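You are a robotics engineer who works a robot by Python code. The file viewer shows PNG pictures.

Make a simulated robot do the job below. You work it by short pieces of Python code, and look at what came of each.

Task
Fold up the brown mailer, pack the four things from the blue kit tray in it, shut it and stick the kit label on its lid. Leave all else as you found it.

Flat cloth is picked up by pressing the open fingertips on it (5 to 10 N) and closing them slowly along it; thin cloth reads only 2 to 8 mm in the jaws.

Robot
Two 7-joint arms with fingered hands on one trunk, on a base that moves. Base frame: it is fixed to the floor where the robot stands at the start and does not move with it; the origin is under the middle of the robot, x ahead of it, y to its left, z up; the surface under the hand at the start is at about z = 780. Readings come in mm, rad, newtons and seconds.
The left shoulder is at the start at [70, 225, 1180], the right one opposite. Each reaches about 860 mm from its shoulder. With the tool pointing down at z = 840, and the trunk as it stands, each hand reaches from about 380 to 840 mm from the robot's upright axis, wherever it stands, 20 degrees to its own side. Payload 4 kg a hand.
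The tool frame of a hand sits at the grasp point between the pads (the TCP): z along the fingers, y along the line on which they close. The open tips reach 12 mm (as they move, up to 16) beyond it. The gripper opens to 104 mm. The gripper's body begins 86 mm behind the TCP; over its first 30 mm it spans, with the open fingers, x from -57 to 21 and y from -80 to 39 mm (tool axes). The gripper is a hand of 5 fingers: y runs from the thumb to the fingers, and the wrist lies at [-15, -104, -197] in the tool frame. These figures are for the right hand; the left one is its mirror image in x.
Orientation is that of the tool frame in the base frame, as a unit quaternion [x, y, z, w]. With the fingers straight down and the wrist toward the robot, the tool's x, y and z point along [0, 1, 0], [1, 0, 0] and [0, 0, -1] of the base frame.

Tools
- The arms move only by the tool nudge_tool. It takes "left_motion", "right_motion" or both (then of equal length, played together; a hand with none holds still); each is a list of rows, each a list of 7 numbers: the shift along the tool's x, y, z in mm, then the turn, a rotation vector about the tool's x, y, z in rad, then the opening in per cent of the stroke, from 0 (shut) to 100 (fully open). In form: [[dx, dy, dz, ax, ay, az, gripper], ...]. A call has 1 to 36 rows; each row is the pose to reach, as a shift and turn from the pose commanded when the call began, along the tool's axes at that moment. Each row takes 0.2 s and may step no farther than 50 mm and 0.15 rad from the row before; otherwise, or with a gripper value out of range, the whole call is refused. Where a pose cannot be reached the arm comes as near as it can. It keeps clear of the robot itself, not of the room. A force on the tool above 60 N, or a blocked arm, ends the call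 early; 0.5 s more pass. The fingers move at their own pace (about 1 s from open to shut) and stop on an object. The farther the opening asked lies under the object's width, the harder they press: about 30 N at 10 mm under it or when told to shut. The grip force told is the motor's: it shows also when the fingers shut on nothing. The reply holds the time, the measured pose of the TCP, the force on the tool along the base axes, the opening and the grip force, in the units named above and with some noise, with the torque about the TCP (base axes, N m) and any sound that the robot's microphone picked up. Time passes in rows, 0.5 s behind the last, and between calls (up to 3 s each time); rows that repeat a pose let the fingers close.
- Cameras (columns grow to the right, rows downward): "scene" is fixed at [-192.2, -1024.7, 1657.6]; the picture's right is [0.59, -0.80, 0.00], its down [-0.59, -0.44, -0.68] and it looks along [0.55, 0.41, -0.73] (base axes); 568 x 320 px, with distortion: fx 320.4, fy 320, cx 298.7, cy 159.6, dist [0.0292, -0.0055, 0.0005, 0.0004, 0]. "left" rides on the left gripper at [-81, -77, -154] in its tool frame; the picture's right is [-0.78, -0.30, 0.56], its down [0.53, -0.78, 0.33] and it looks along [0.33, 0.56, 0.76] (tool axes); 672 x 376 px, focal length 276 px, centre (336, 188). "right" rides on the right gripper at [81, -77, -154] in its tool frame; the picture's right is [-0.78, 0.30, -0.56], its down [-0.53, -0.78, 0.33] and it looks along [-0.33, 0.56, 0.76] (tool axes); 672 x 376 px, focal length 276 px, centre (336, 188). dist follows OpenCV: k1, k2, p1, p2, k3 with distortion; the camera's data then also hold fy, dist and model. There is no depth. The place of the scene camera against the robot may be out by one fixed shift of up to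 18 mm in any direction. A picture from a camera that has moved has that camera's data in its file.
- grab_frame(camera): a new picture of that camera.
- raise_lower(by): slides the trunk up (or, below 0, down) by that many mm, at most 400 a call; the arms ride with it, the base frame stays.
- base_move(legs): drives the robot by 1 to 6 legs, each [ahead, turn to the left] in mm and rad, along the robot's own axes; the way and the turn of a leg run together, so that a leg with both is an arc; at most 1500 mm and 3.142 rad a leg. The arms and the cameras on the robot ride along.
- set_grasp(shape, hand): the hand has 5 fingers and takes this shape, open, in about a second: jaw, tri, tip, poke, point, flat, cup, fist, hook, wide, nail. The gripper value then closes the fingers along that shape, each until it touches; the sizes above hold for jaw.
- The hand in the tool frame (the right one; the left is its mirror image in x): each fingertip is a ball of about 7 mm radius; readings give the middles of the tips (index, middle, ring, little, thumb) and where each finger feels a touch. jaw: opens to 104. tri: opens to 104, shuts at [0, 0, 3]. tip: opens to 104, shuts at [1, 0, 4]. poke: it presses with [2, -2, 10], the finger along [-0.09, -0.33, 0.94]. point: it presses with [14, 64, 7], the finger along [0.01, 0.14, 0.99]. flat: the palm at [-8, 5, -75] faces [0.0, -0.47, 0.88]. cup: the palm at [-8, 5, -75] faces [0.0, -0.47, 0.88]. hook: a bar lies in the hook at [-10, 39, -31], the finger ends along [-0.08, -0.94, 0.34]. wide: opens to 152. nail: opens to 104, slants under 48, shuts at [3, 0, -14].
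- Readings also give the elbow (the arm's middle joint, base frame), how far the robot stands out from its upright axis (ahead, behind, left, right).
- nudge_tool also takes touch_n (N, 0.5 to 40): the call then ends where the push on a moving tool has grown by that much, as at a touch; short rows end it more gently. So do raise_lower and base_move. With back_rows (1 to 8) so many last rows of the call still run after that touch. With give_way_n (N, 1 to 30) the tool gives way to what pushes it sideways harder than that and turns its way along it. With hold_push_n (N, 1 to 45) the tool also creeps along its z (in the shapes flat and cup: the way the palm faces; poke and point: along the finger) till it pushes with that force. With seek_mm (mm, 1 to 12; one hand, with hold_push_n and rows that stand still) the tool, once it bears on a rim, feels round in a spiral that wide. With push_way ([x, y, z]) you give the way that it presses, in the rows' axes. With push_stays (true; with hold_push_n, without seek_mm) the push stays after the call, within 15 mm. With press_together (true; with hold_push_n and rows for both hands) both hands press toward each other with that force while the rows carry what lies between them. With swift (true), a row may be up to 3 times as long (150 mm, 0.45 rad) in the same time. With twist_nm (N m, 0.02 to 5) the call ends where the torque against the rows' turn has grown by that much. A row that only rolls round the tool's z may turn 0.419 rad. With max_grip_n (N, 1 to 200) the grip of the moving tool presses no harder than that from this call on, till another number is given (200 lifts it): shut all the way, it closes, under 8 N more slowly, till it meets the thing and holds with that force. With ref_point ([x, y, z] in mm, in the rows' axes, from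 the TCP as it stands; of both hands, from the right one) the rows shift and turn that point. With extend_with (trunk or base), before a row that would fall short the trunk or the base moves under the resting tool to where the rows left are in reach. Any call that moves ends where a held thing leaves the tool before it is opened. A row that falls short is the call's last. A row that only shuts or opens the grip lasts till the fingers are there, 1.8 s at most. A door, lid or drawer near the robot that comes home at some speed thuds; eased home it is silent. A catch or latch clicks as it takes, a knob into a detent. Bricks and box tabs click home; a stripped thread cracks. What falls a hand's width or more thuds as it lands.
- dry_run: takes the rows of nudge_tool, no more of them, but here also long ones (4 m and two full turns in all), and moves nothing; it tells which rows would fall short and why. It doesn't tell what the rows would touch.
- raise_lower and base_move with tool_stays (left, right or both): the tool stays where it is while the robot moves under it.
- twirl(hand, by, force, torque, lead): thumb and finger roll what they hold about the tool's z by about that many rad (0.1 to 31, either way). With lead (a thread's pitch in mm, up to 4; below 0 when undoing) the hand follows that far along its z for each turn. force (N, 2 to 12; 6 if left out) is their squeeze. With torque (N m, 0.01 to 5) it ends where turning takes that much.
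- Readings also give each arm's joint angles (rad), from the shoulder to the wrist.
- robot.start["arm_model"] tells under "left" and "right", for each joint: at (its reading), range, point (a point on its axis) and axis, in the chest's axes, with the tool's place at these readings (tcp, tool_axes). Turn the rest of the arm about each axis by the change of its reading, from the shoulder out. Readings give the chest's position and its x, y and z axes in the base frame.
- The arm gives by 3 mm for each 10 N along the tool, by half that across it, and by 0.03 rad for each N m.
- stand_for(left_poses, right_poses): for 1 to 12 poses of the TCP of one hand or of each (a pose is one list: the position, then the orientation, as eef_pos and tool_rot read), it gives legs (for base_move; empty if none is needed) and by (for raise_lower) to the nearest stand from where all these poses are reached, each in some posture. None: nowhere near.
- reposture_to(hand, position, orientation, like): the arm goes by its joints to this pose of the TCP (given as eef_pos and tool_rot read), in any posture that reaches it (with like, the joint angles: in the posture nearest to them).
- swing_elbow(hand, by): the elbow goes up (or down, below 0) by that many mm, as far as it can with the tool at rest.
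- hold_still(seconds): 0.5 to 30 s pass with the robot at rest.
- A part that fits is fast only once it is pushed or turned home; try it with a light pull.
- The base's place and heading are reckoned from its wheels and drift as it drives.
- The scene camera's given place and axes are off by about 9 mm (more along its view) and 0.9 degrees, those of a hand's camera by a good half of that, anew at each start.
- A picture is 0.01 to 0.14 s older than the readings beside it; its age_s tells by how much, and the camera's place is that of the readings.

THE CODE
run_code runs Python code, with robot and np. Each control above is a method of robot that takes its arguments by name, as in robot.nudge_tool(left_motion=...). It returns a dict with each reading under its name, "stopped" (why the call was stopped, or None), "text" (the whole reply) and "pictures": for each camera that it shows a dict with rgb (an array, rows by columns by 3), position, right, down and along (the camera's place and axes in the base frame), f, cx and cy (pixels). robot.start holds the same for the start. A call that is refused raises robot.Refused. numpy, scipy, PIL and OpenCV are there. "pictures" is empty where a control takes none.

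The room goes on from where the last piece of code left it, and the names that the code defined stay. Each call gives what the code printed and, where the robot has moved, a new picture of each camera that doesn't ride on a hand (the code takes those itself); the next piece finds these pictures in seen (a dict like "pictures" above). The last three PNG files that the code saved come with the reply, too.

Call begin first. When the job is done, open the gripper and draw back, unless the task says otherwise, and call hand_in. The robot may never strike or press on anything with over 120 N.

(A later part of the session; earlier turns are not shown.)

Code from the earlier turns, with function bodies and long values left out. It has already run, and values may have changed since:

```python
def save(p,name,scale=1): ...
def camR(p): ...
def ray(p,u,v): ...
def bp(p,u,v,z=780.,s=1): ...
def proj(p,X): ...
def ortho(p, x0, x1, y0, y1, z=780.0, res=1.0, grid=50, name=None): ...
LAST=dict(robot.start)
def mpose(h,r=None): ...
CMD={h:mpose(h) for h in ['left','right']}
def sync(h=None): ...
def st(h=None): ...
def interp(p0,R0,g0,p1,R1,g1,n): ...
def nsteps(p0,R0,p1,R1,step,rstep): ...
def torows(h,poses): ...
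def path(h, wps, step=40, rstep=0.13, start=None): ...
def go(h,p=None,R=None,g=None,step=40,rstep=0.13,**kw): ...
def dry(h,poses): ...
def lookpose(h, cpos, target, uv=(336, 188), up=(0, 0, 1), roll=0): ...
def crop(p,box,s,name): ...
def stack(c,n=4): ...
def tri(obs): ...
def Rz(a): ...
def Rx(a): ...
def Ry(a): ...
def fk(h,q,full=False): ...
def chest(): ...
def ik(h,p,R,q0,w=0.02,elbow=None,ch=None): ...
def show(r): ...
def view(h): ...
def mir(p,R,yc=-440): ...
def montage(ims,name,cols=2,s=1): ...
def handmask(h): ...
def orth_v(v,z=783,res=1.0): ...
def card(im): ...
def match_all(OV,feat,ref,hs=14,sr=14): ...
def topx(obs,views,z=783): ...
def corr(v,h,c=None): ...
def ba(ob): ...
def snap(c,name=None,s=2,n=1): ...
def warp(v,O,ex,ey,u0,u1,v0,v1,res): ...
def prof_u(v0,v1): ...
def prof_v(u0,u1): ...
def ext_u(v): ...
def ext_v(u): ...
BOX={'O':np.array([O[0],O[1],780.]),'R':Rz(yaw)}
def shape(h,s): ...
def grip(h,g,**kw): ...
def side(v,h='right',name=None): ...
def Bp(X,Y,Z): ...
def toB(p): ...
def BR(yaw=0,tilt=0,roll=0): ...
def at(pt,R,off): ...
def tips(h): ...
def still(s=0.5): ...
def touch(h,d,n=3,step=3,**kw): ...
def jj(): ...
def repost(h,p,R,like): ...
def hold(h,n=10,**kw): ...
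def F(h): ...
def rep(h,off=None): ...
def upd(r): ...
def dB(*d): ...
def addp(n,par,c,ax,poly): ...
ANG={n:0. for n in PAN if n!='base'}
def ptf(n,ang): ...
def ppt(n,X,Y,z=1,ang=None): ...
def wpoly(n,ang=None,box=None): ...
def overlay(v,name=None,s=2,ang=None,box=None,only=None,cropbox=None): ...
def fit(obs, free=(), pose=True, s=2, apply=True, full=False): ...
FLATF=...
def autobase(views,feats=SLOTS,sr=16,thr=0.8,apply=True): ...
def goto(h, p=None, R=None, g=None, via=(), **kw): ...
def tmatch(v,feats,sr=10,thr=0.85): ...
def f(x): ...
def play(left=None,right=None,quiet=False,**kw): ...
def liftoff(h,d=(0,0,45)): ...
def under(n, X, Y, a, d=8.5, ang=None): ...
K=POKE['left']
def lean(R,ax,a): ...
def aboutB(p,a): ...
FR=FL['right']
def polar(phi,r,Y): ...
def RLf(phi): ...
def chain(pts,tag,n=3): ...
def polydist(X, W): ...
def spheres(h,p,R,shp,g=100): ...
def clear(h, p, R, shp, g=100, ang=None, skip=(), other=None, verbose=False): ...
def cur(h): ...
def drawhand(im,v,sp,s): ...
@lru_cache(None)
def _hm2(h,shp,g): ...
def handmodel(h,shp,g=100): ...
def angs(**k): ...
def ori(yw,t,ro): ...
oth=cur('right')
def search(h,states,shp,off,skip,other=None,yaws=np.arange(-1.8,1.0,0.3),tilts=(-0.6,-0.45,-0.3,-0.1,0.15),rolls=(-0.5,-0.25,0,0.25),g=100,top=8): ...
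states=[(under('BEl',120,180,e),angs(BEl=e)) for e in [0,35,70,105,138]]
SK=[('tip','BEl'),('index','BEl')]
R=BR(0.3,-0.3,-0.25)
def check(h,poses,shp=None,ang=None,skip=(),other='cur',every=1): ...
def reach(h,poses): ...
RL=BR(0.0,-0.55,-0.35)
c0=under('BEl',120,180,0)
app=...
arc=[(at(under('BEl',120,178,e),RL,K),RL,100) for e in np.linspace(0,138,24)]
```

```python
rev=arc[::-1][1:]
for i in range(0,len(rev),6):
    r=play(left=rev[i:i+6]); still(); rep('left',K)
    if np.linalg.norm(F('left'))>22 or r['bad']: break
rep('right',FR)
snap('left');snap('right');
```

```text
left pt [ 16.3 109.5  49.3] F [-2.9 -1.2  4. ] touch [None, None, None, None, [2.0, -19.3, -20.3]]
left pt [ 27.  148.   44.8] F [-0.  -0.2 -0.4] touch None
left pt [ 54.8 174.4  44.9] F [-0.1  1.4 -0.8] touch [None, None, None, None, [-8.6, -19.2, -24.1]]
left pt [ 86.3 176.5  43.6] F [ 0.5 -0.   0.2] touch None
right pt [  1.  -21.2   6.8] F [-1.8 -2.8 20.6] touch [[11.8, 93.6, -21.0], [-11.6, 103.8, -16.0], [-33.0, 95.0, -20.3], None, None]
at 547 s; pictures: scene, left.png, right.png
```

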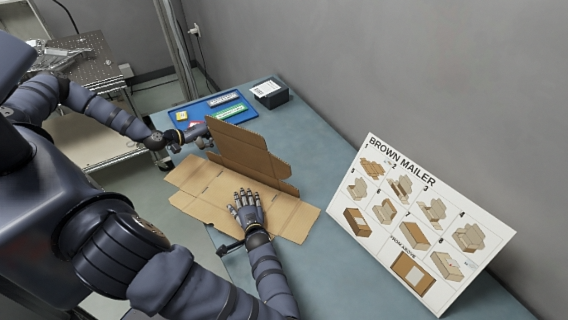

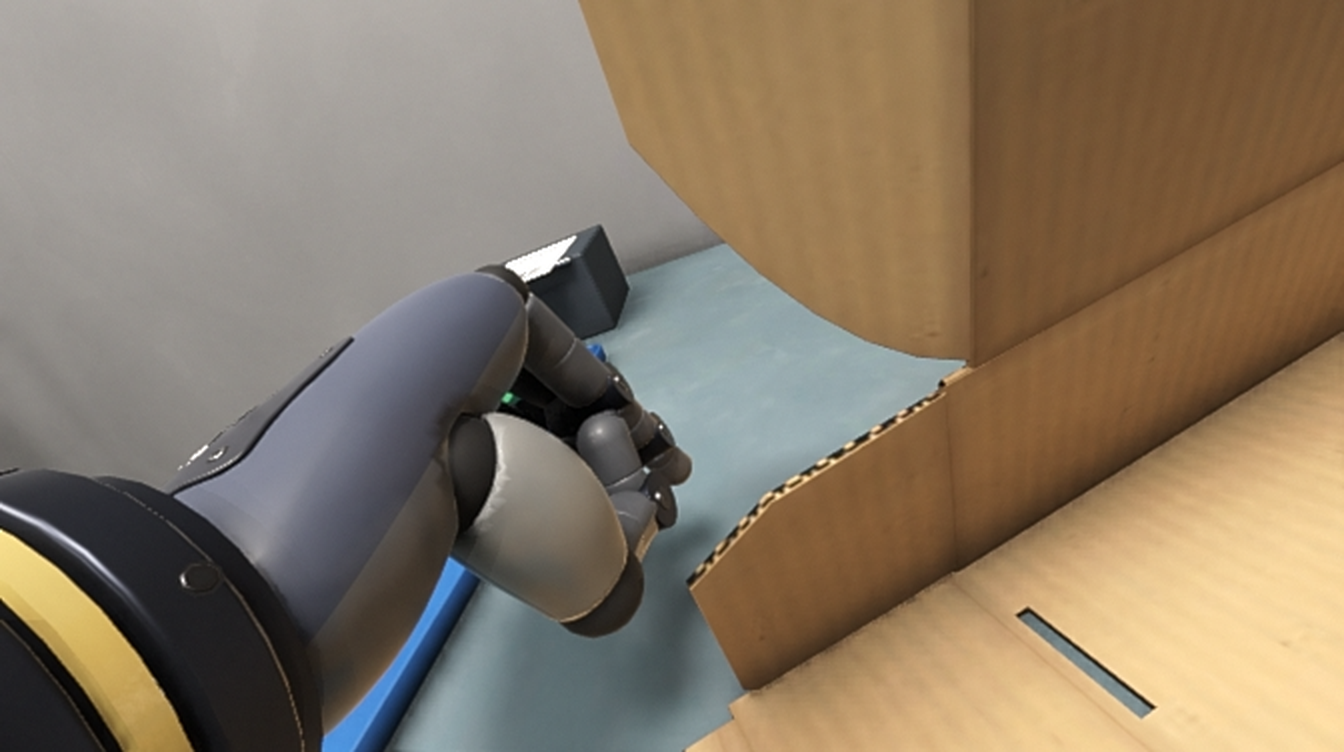

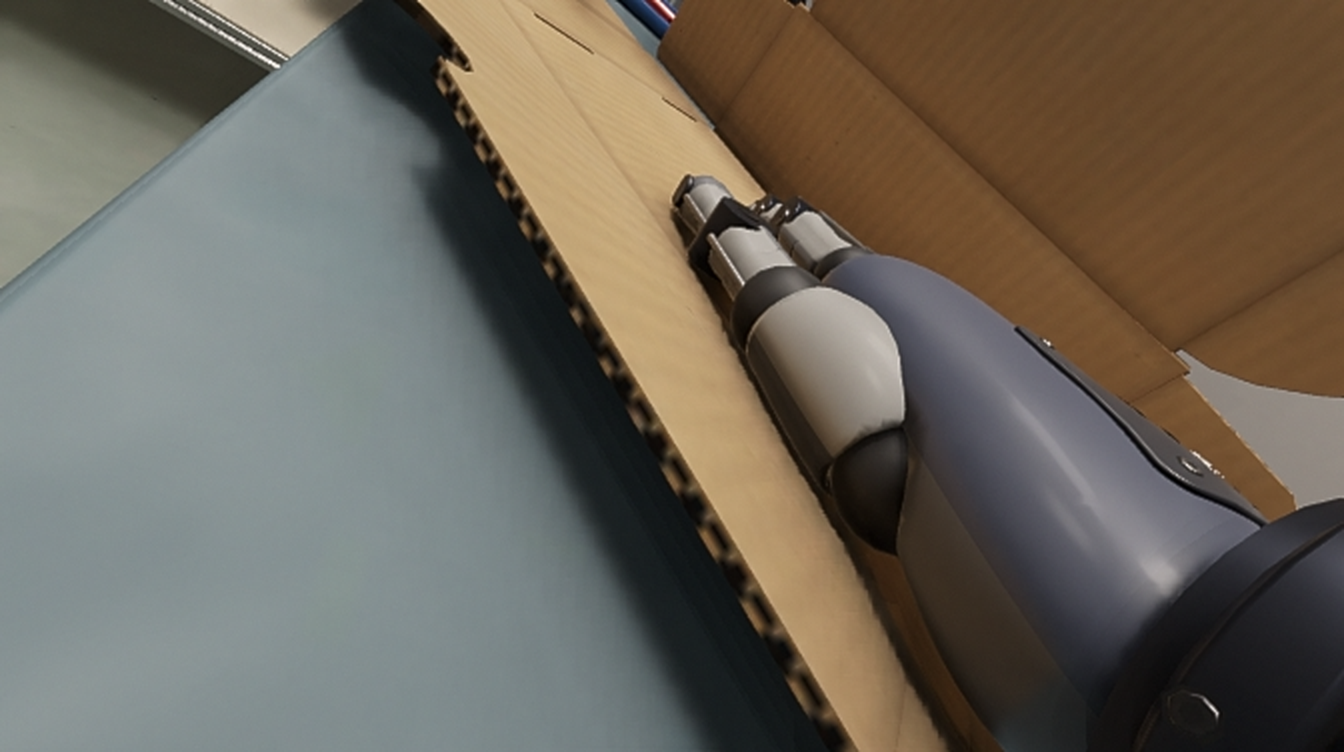

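```python
go('left',CMD['left'][0]+dB(-10,40,30))
RL=BR(-0.9,0.0)
goto('left',Bp(-40,200,170),RL); st('left')
BOX['R']=BOX['R']@Rz(0.2); ANG.update(B=100,BEl=0,Dl=-40)
a=snap('left',False);b=snap('right',False)
overlay(a,'left');overlay(b,'right');
```

```text
left p [ 201.  -241.6  951.5] err [-0.6 -1.8  1.5] rerr 0.007 F [0.0, -0.1, -0.3] op 0.0 gf 0.0
at 550 s; pictures: scene, left.png, right.png
```

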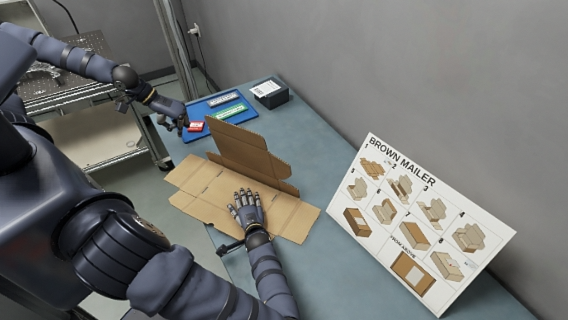

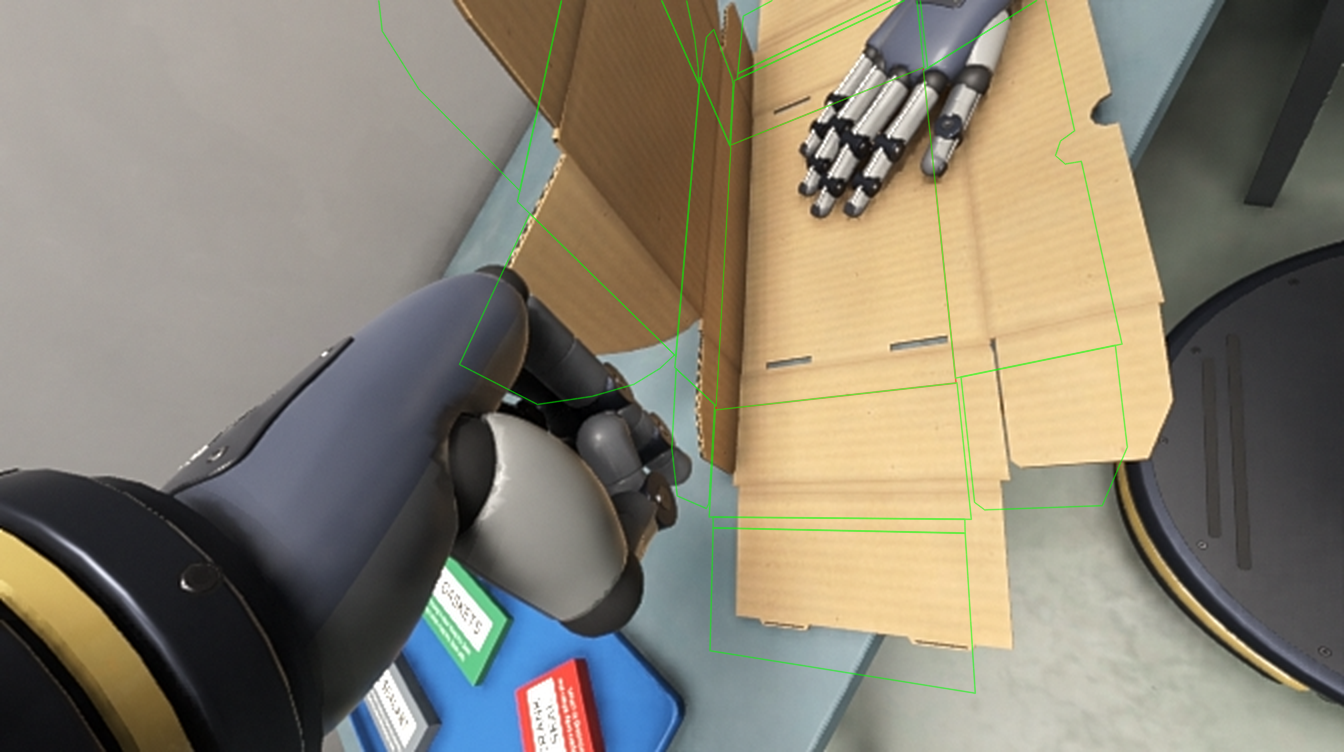

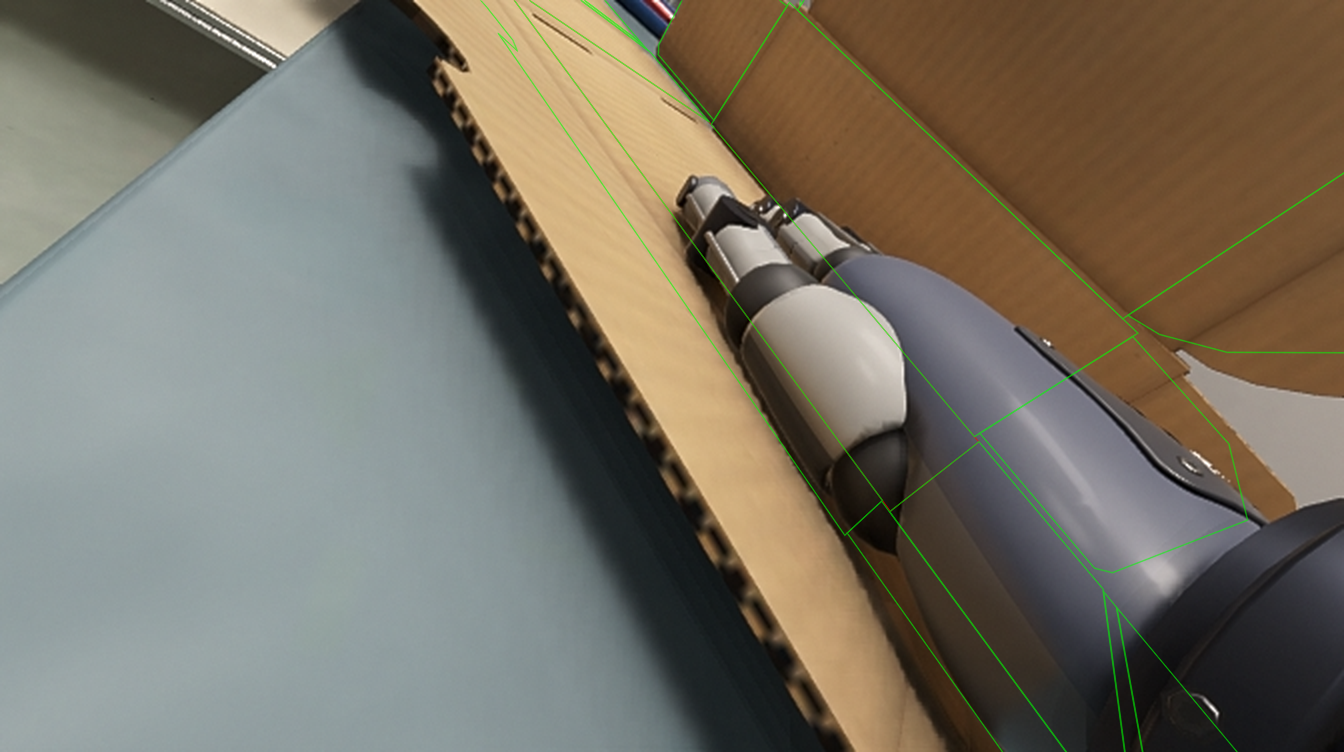

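```python
fit([(a,'Il',-72,275.5,1012,647),(a,'Il',72,275.5,737,615),(a,'base',-79,119,994,341),(a,'base',41,114.5,789,362),(a,'base',-41,114.5,918,343),(a,'base',41,-114.5,792,105),
     (a,'F',-153,117.5,1164,301),(a,'F',-153,10.5,1119,124),(a,'L',303.5,110,556,140),(a,'B',152.5,117.5,699,322),(b,'B',152.5,-117.5,1187,374),(a,'BEl',134,191,699,457),(a,'Dl',(296,110),(274,176),510,265),(a,'Dl',(157,122),(167,139),660,345)],['F','B','L','Dl','BEl'])
autobase([a],[f for f in FLATF if abs(f[0])<75],sr=8)
overlay(a,'left');
```

```text
d [-15.6 -23.7  -0.2  -0.    0.    0. ] yaw 7.7 {'F': np.float64(10.4), 'B': np.float64(98.5), 'L': np.float64(1.3), 'Dl': np.float64(-42.7), 'BEl': np.float64(-2.3)} res [ 0.7  0.6  0.2  0.1 -1.5 -0.4 -0.4  0.5 -0.2  0.3 -0.5  0.4  0.5 -0.2  0.3 -0.  -0.2  0.1  0.4  4.   2.5  1.1 -0.   0.4  0.5 -0.8]
n 3 shift [-0.7  0.2] deg 0.11 res [0.2 0.4 0.6]
O [ 212.4 -465.5  780. ] yaw 7.77
at 550 s; pictures: left.png
```

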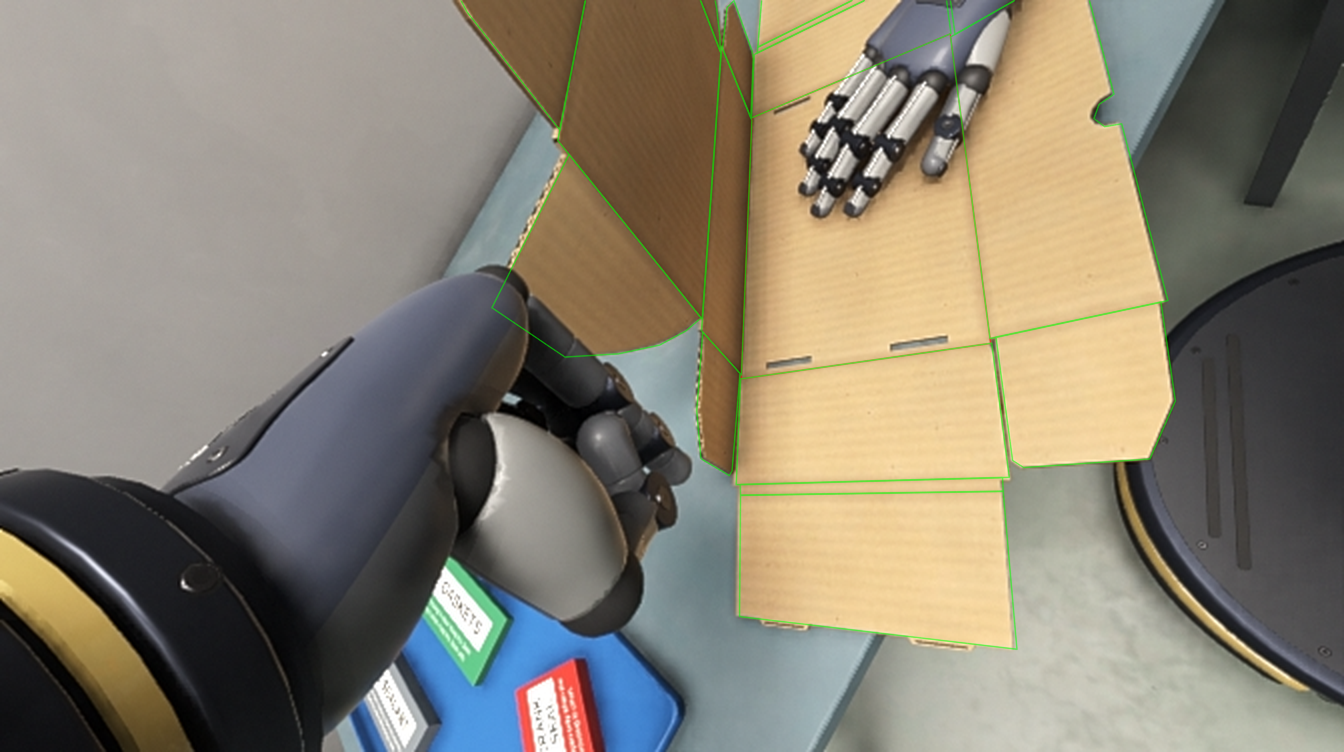

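```python
def inner(n,X,Y,a,d=8.5,ang=None):
    an=dict(ang or ANG); an[n]=a; return Bp(*ppt(n,X,Y,1+d,an))
oth=cur('right')
states=[(inner('B',138,75,b),angs(B=b)) for b in [105,85,65]]
for RL in [BR(-0.6,-0.6,0),BR(-1.0,-0.5,0.4),BR(-0.3,-0.7,0),BR(-1.3,-0.4,0.5)]:
    print([clear('left',at(c,RL,K),RL,'poke',ang=an,skip=[('tip','B')],other=oth,verbose=True)[:2] for c,an in states])
```

```text
[[('L', -13, 'palm'), ('Dl', -13, 'palm')], [('L', -9, 'ring'), ('Dl', -4, 'ring')], [('L', 5, 'ring'), ('B', 8, 'index')]]
[[('L', -14, 'palm'), ('Dl', -14, 'palm')], [('L', -6, 'ring'), ('Dl', 3, 'little')], [('L', 8, 'tip'), ('B', 10, 'index')]]
[[('Dl', -10, 'ring'), ('L', -9, 'mid')], [('L', -3, 'mid'), ('Dl', 1, 'ring')], [('L', 8, 'tip'), ('B', 9, 'index')]]
[[('L', -12, 'palm'), ('Dl', -12, 'palm')], [('L', -4, 'little'), ('Dl', 3, 'little')], [('L', 8, 'tip'), ('B', 12, 'index')]]
at 550 s; pictures: none, as the robot has not moved
```

```python
RL=BR(-0.9,-0.25)
def pol(phi,r,Y): return polar(phi,r,Y)
app=path('left',[(Bp(-80,150,310),RL,None),(at(pol(108,285,60),RL,K),RL,None)],step=30)
print(check('left',app),reach('left',app))
r=play(left=app)
def pushback(phi):
    arc=[(at(pol(b,284,60),RL,K),RL,100) for b in np.linspace(108,phi,14)]
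    r=play(left=arc); still(); rep('left',K); v=snap('right',False)
    play(left=arc[::-1][1:][::2]+[arc[0]]); still(); w=snap('right',False)
    return v,w
v,w=pushback(66)
def fitB(v,uv): return fit([(v,'B',152.5,117.5,*uv[0]),(v,'B',152.5,-117.5,*uv[1])],['B'],pose=False,apply=False)
overlay(v,'r1',ang=angs(B=75,L=-12)); overlay(w,'r2',ang=angs(B=90));
```

```text
(17, 10, ('T', 17, 'mid')) left hand would fall short: row 5, 6, 7, 8, 9 (row 5: joint 4 at its end (1 is at the shoulder); short by 23.0 mm and 0.035 rad; another posture of the arm reaches the last pose; with extend_with the robot looks for a place from which the rows are in reach)
>> left hand out of reach, approached as far as the arm can: row 5 (row 5: joint 4 at its end (1 is at the shoulder); short by 21.0 mm and 0.035 rad)
Traceback (most recent call last):
  File "code70", line 12, in <module>
    v,w=pushback(66)
        ~~~~~~~~^^^^
  File "code70", line 9, in pushback
    r=play(left=arc); still(); rep('left',K); v=snap('right',False)
  File "code44", line 8, in play
    r=upd(robot.nudge_tool(**args,**kw))
          ~~~~~~~~~~~~~~~~^^^^^^^^^^^^^
Refused: row 1 steps farther than a row can; nothing moved
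at 552 s; pictures: scene
```

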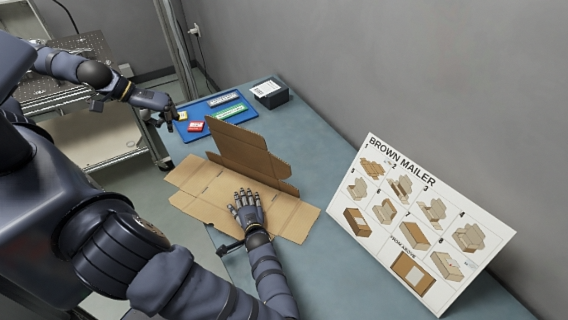

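```python
class Abort(Exception): pass
def run(h,poses,ang=None,skip=(),minclear=0,nocheck=False,**kw):
    if not nocheck:
        c=check(h,poses,ang=ang,skip=skip)
        if c[0]<minclear: raise Abort(f'clearance {c}')
    t=reach(h,poses)
    if 'every row is in reach' not in t: raise Abort(t)
    r=play(**{h:poses},**kw)
    if r['bad']: raise Abort('stopped: '+str(r['stopped']))
    return r
st('left'); print(toB(CMD['left'][0]))
RL=BR(-1.4,-0.05)
app=path('left',[(Bp(-30,160,300),RL,None),(at(pol(107,285,50),RL,K),RL,None)],step=30)
run('left',app)
def pushback(phi):
    arc=[(at(pol(b,284,50),RL,K),RL,100) for b in np.linspace(107,phi,14)]
    r=run('left',arc,nocheck=True); still(); rep('left',K); v=snap('right',False)
    run('left',arc[::-1][1:][::2]+[arc[0]],nocheck=True); still(); w=snap('right',False)
    return v,w
v,w=pushback(66)
overlay(v,'r1',ang=angs(B=75,L=-12)); overlay(w,'r2',ang=angs(B=90));
```

```text
left p [ 149.3 -294.8 1035.8] err [0. 0. 0.] rerr 0.000 F [0.3, 1.3, 0.6] op 0.0 gf 0.0
[-39.4 177.7 255.8]
left pt [193.8  50.9 260.9] F [ 0.4 -0.   0.4] touch None
at 561 s; pictures: scene, r1.png, r2.png
```

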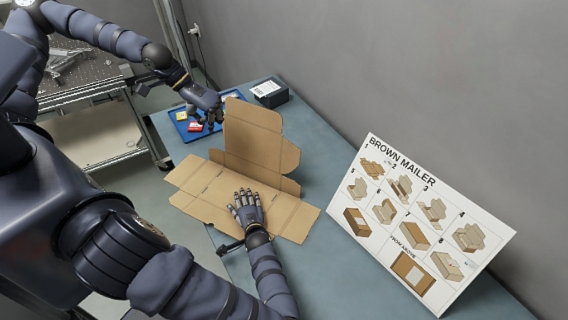

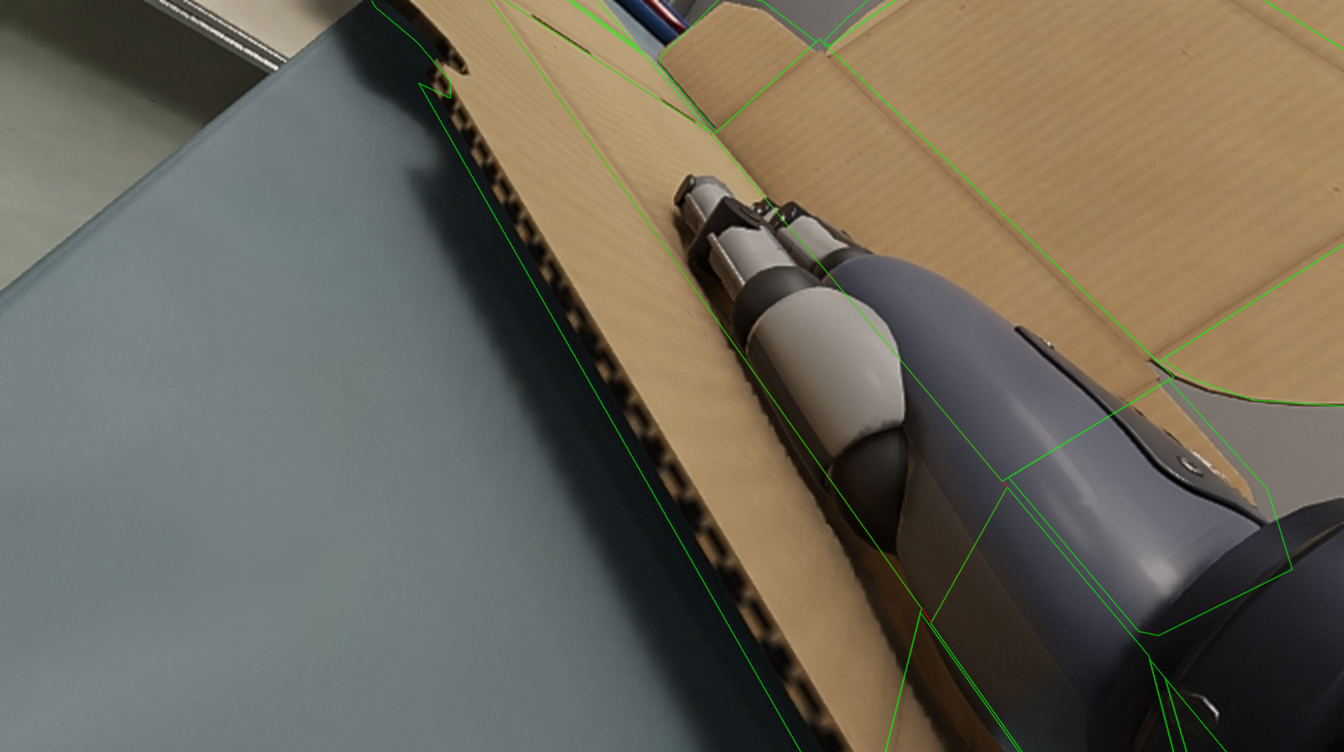

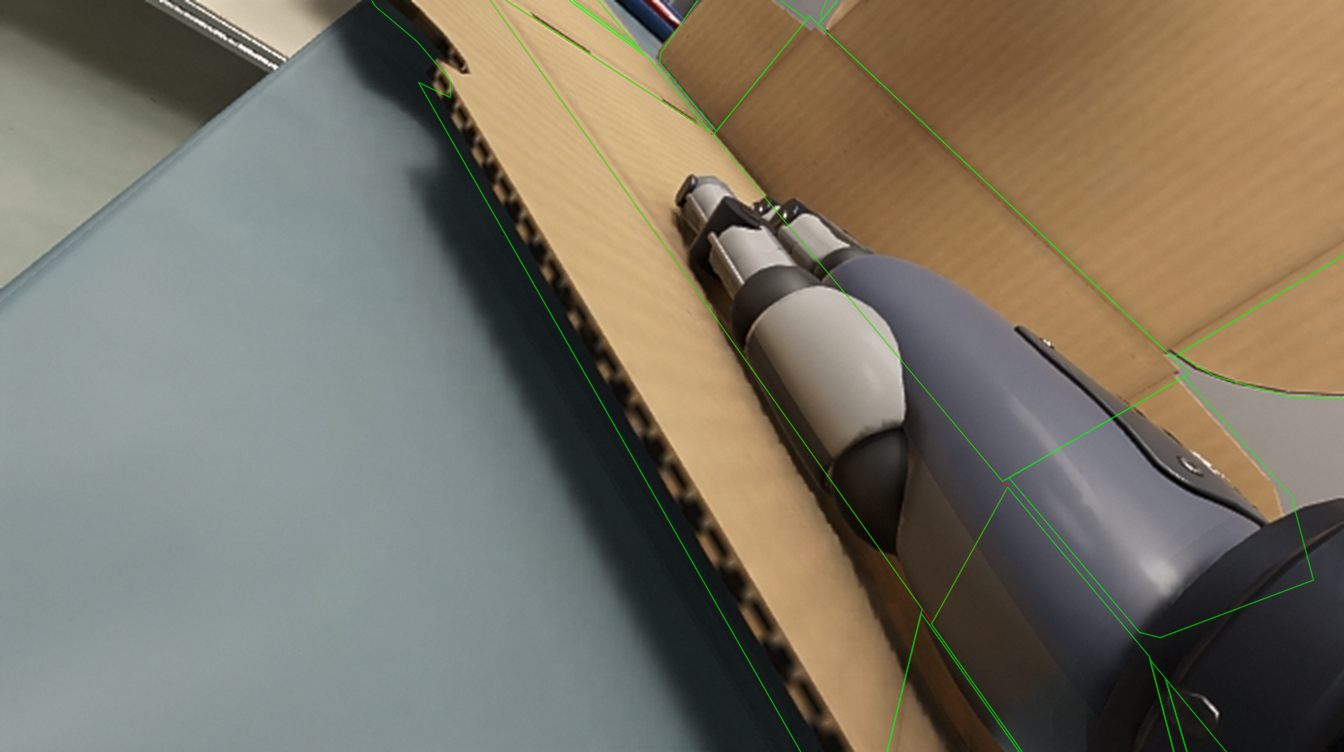

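```python
v,w=pushback(61)
ANG.update(B=84,L=0)
RL=BR(-1.0,0.0)
run('left',path('left',[(Bp(-20,170,280),None,None),(Bp(-20,220,170),RL,None)]))
a=snap('left',False); overlay(a,'left'); overlay(w,'right');
```

```text
left pt [215.6  50.9 250.4] F [-0.1 -0.1  0.4] touch None
at 569 s; pictures: scene, left.png, right.png
```

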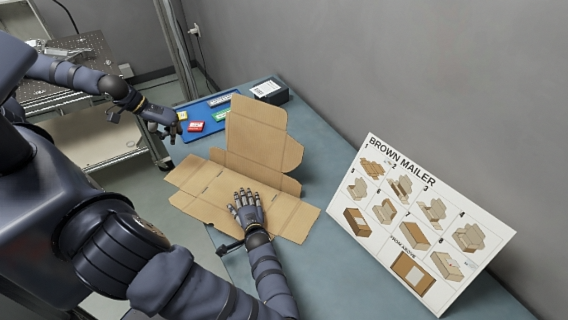

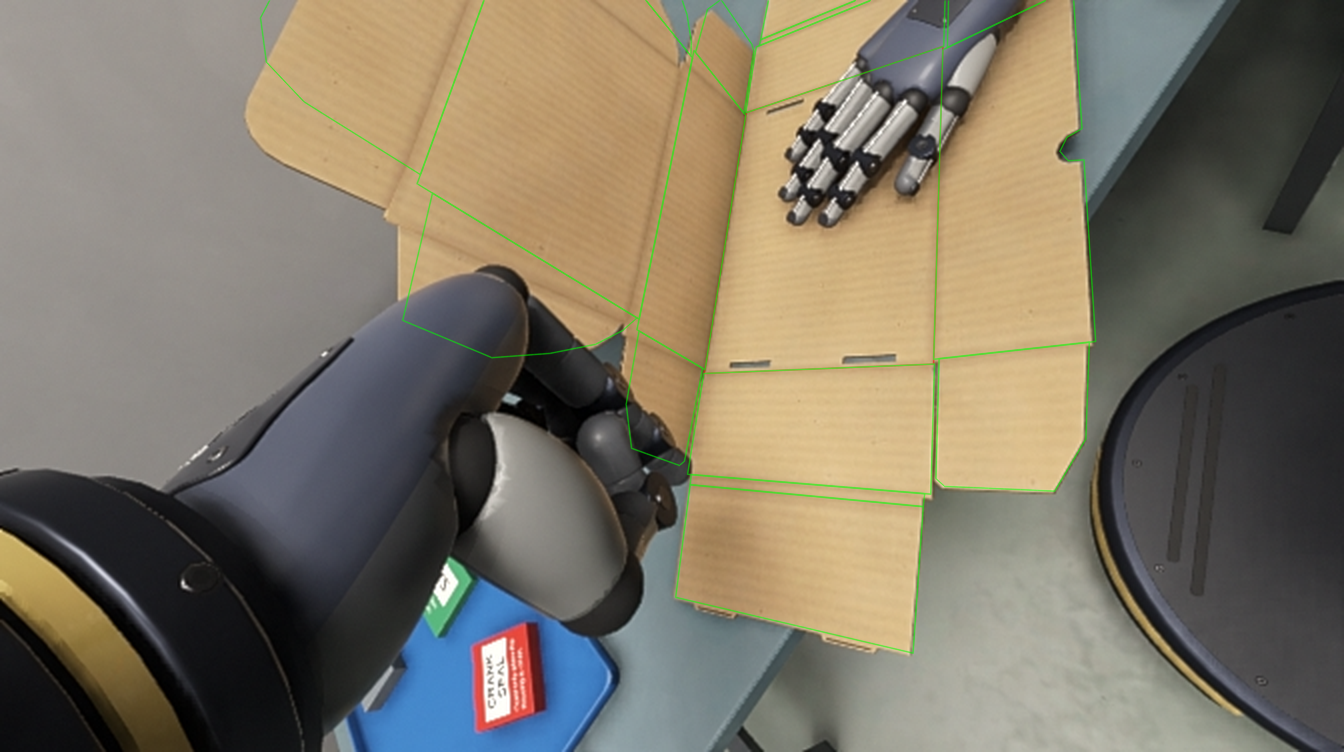

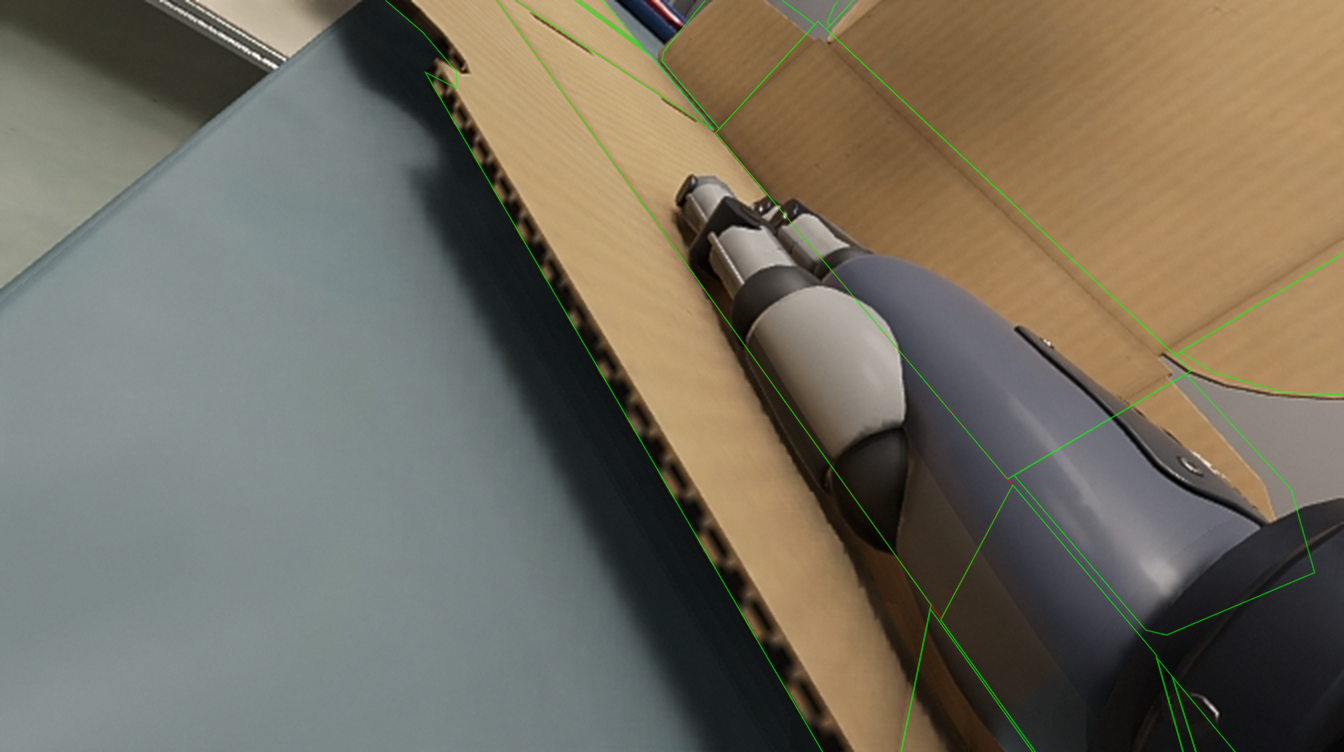

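```python
fit([(a,'L',303.5,110,385,217),(a,'B',152.5,117.5,625,333),(a,'B',152.5,-117.5,685,62),(w,'B',152.5,-117.5,1172,374),(w,'B',152.5,117.5,820,40),(a,'Dl',274,176,398,320)],['B','L'],pose=False)
oth=cur('right')
states=[(under('BEl',102,178,e),angs(BEl=e)) for e in [0,35,70,105,138]]
res=search('left',states,'poke',K,SK,oth,yaws=np.arange(-2.1,2.0,0.3),tilts=(-0.6,-0.45,-0.3,0,0.3,0.6),rolls=(-0.5,-0.25,0,0.25,0.5))
```

```text
d [-0. -0. -0. -0.  0.  0.] yaw 7.8 {'B': np.float64(72.7), 'L': np.float64(1.9)} res [ 1.  -3.5 -1.5 -0.1 -2.5 -1.2  2.4  0.3  1.6 -0.5 -2.3  7.6]
(0.9, -0.6, -0.5) [12, 10, 11, 11, 19]
(0.9, -0.45, -0.5) [11, 10, 10, 11, 18]
(0.6, -0.6, -0.5) [9, 10, 10, 14, 23]
(0.6, -0.45, -0.5) [8, 11, 9, 14, 23]
(0.9, -0.3, -0.5) [11, 10, 8, 10, 18]
(0.6, -0.3, -0.5) [8, 10, 8, 13, 22]
(1.2, -0.3, -0.5) [7, 10, 8, 7, 14]
(1.2, -0.45, -0.5) [7, 10, 11, 9, 14]
 state 0 [((0.9, -0.6, -0.5), 12), ((-1.5, -0.6, -0.5), 11), ((0.9, -0.45, -0.5), 11), ((0.9, -0.3, -0.5), 11)]
 state 1 [((-0.9, -0.6, -0.5), 15), ((-0.9, -0.45, -0.5), 13), ((-1.2, -0.6, -0.5), 13), ((1.5, -0.6, -0.5), 13)]
 state 2 [((-0.6, -0.6, -0.5), 19), ((-0.3, -0.6, -0.5), 17), ((-0.6, -0.45, -0.5), 17), ((-0.3, -0.45, -0.5), 16)]
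 state 3 [((0.0, -0.6, -0.5), 23), ((0.0, -0.45, -0.5), 22), ((0.0, -0.3, -0.5), 21), ((-0.3, -0.6, -0.5), 19)]
 state 4 [((0.3, -0.6, -0.5), 25), ((0.6, -0.6, -0.5), 23), ((0.6, -0.45, -0.5), 23), ((0.6, -0.3, -0.5), 22)]
at 569 s; pictures: none, as the robot has not moved
```

```python
RL=BR(-1.6,0.05)
app=path('left',[(Bp(0,190,330),RL,None),(Bp(190,150,330),RL,None),(at(pol(66,283,60)+[0,0,45],RL,K),RL,None),(at(pol(66,283,60),RL,K),RL,None)],step=35)
run('left',app,skip=[('tip','T')])
arc=[(at(pol(b,281,60),RL,K),RL,100) for b in np.linspace(66,139,20)]
run('left',arc,nocheck=True); still(); rep('left',K)
v=snap('right',False); a=snap('left',False)
overlay(v,'right',ang=angs(B=127,L=17,T=5)); overlay(a,'left',ang=angs(B=127,L=17,T=5));
```

```text
left pt [-133.9   62.4  188.1] F [ 0.3 -0.4  0.2] touch [[-5.2, 2.8, 10.7], None, None, None, None]
at 578 s; pictures: scene, right.png, left.png
```

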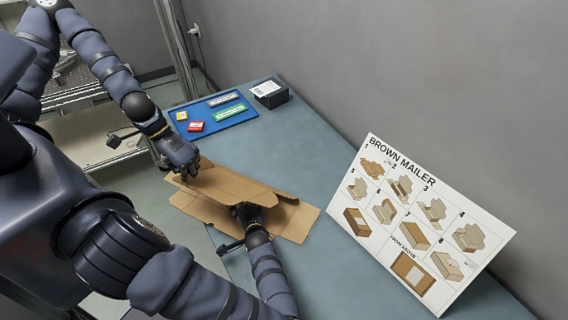

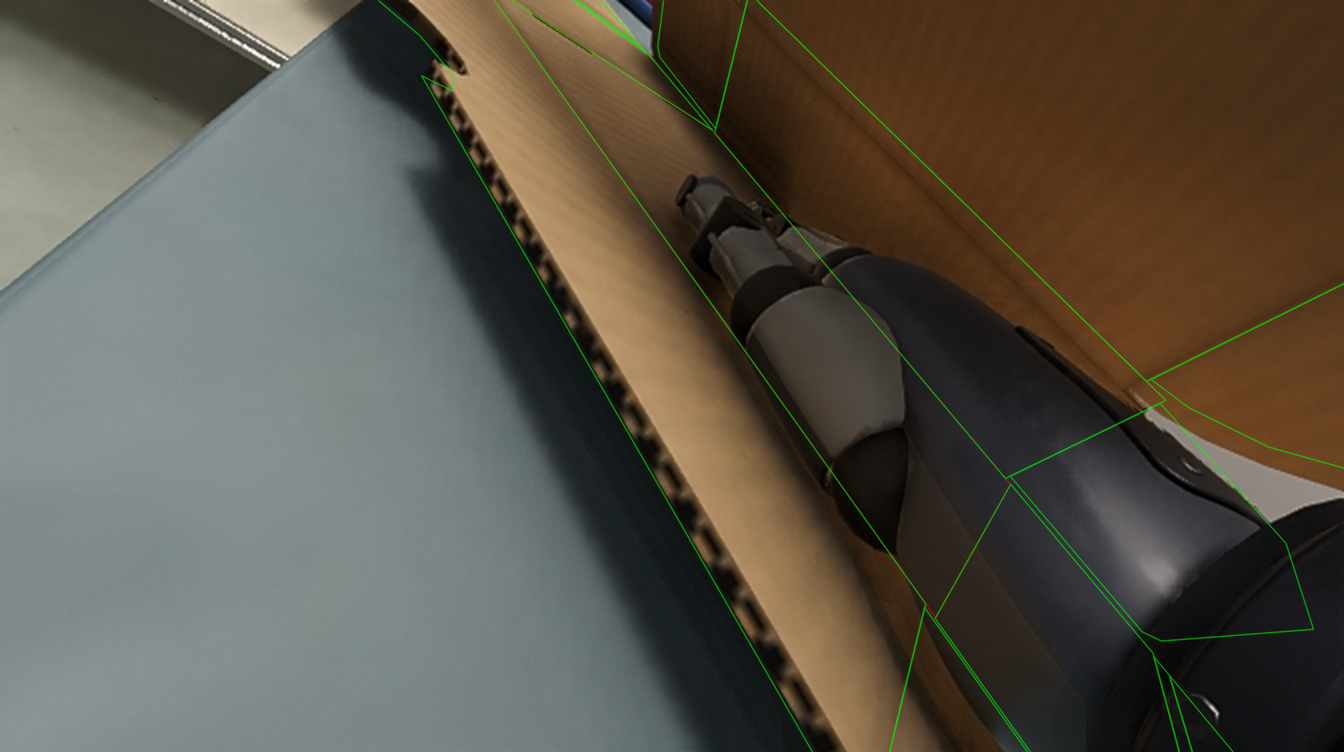

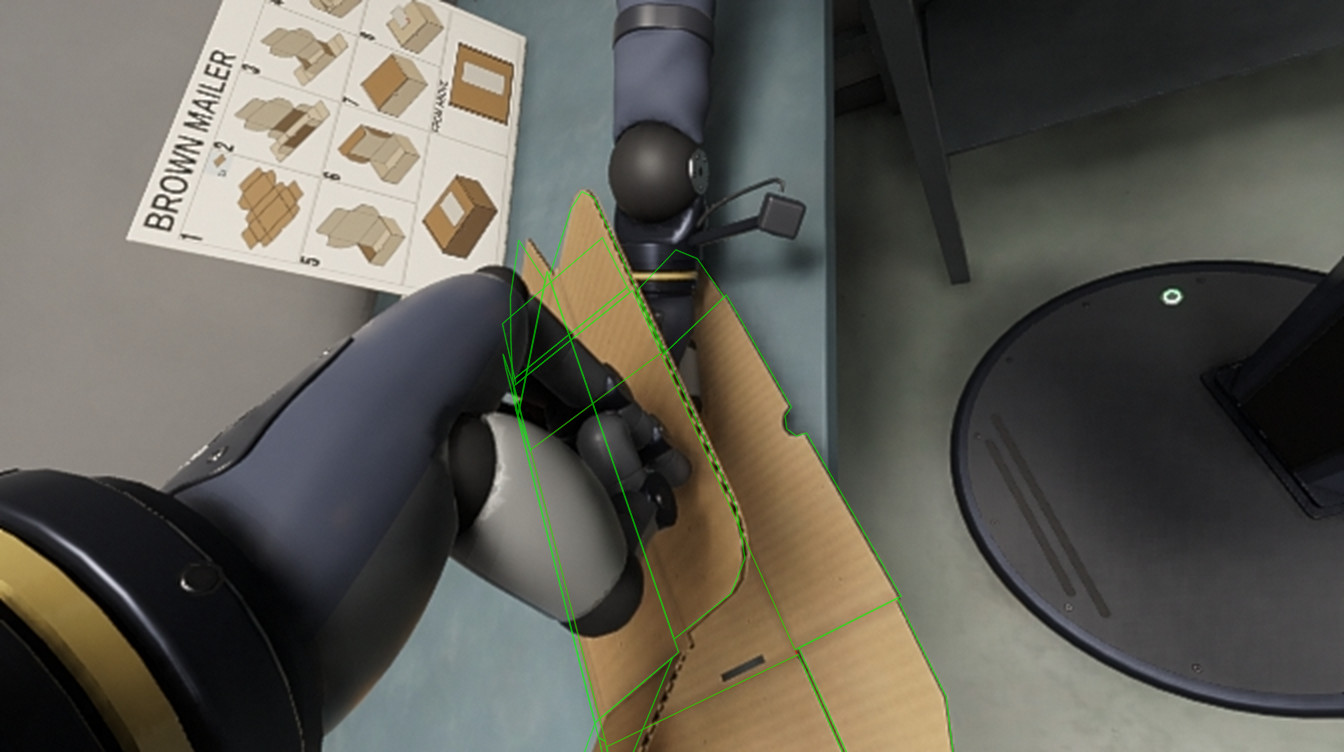

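```python
arc=[(at(pol(b,281,60),RL,K),RL,100) for b in np.linspace(139,76,14)[1:]]
run('left',arc,nocheck=True)
ANG.update(B=87,L=2)
run('left',path('left',[(CMD['left'][0]+dB(10,0,50),None,None),(Bp(130,200,320),None,None),(Bp(-20,230,250),BR(-1.0,0),None),(Bp(-20,220,170),None,None)]),nocheck=True)
still(); a=snap('left',False); w=snap('right',False); overlay(a,'left'); overlay(w,'right');
```

```text
at 585 s; pictures: scene, left.png, right.png
```

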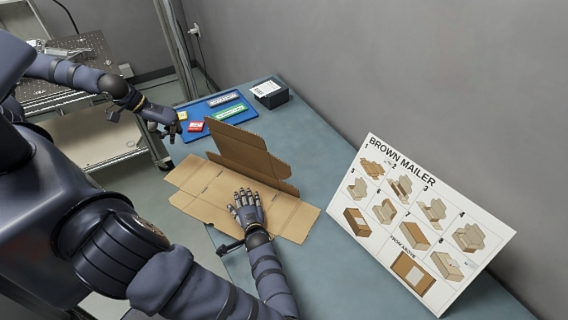

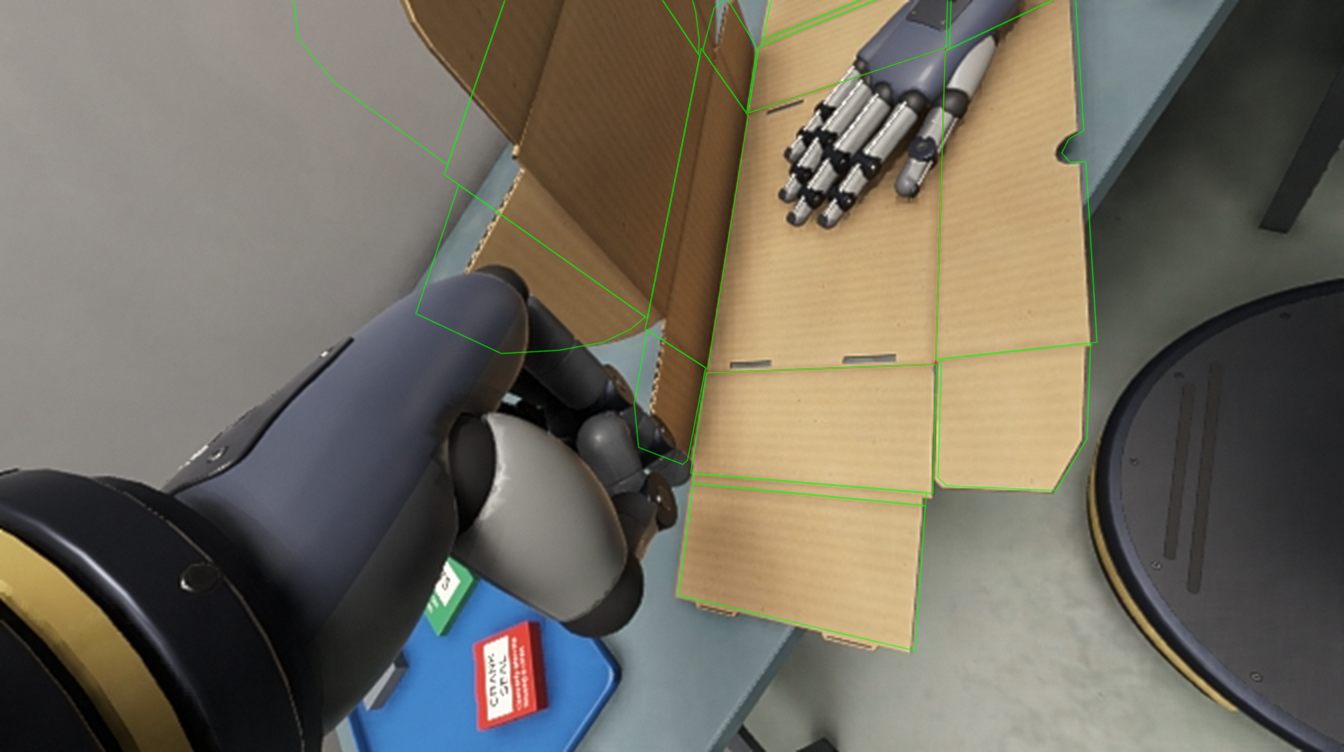

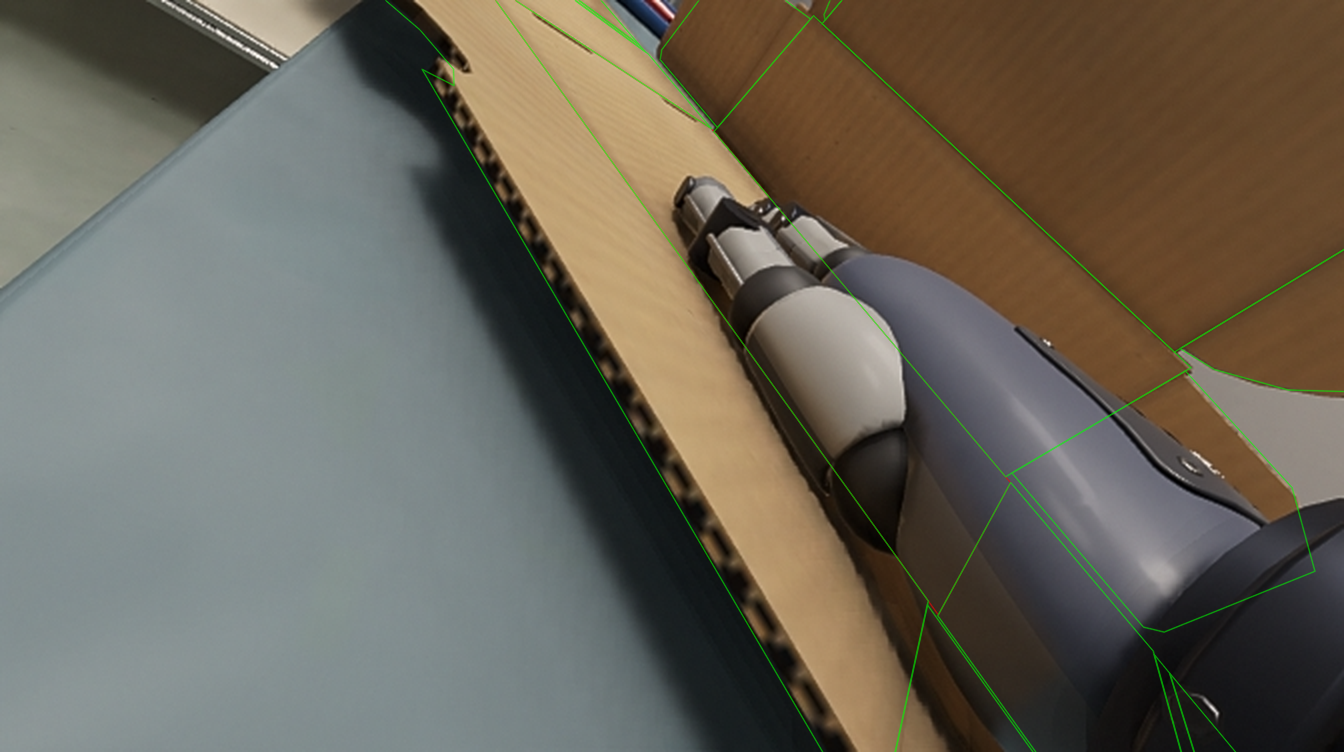

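```python
ANG.update(B=98.5,L=2)
RL=BR(-1.4,-0.05)
run('left',path('left',[(Bp(-30,170,300),RL,None),(at(pol(107,285,50),RL,K),RL,None)],step=30))
v,w=pushback(68)
ANG.update(B=84,L=2)
run('left',path('left',[(Bp(-20,170,280),None,None),(Bp(-20,220,170),BR(-1.0,0),None)]))
still(); a=snap('left',False); w=snap('right',False); overlay(a,'left');
```

```text
left pt [184.1  51.8 263.4] F [-0.  -0.2  0.2] touch None
at 597 s; pictures: scene, left.png
```

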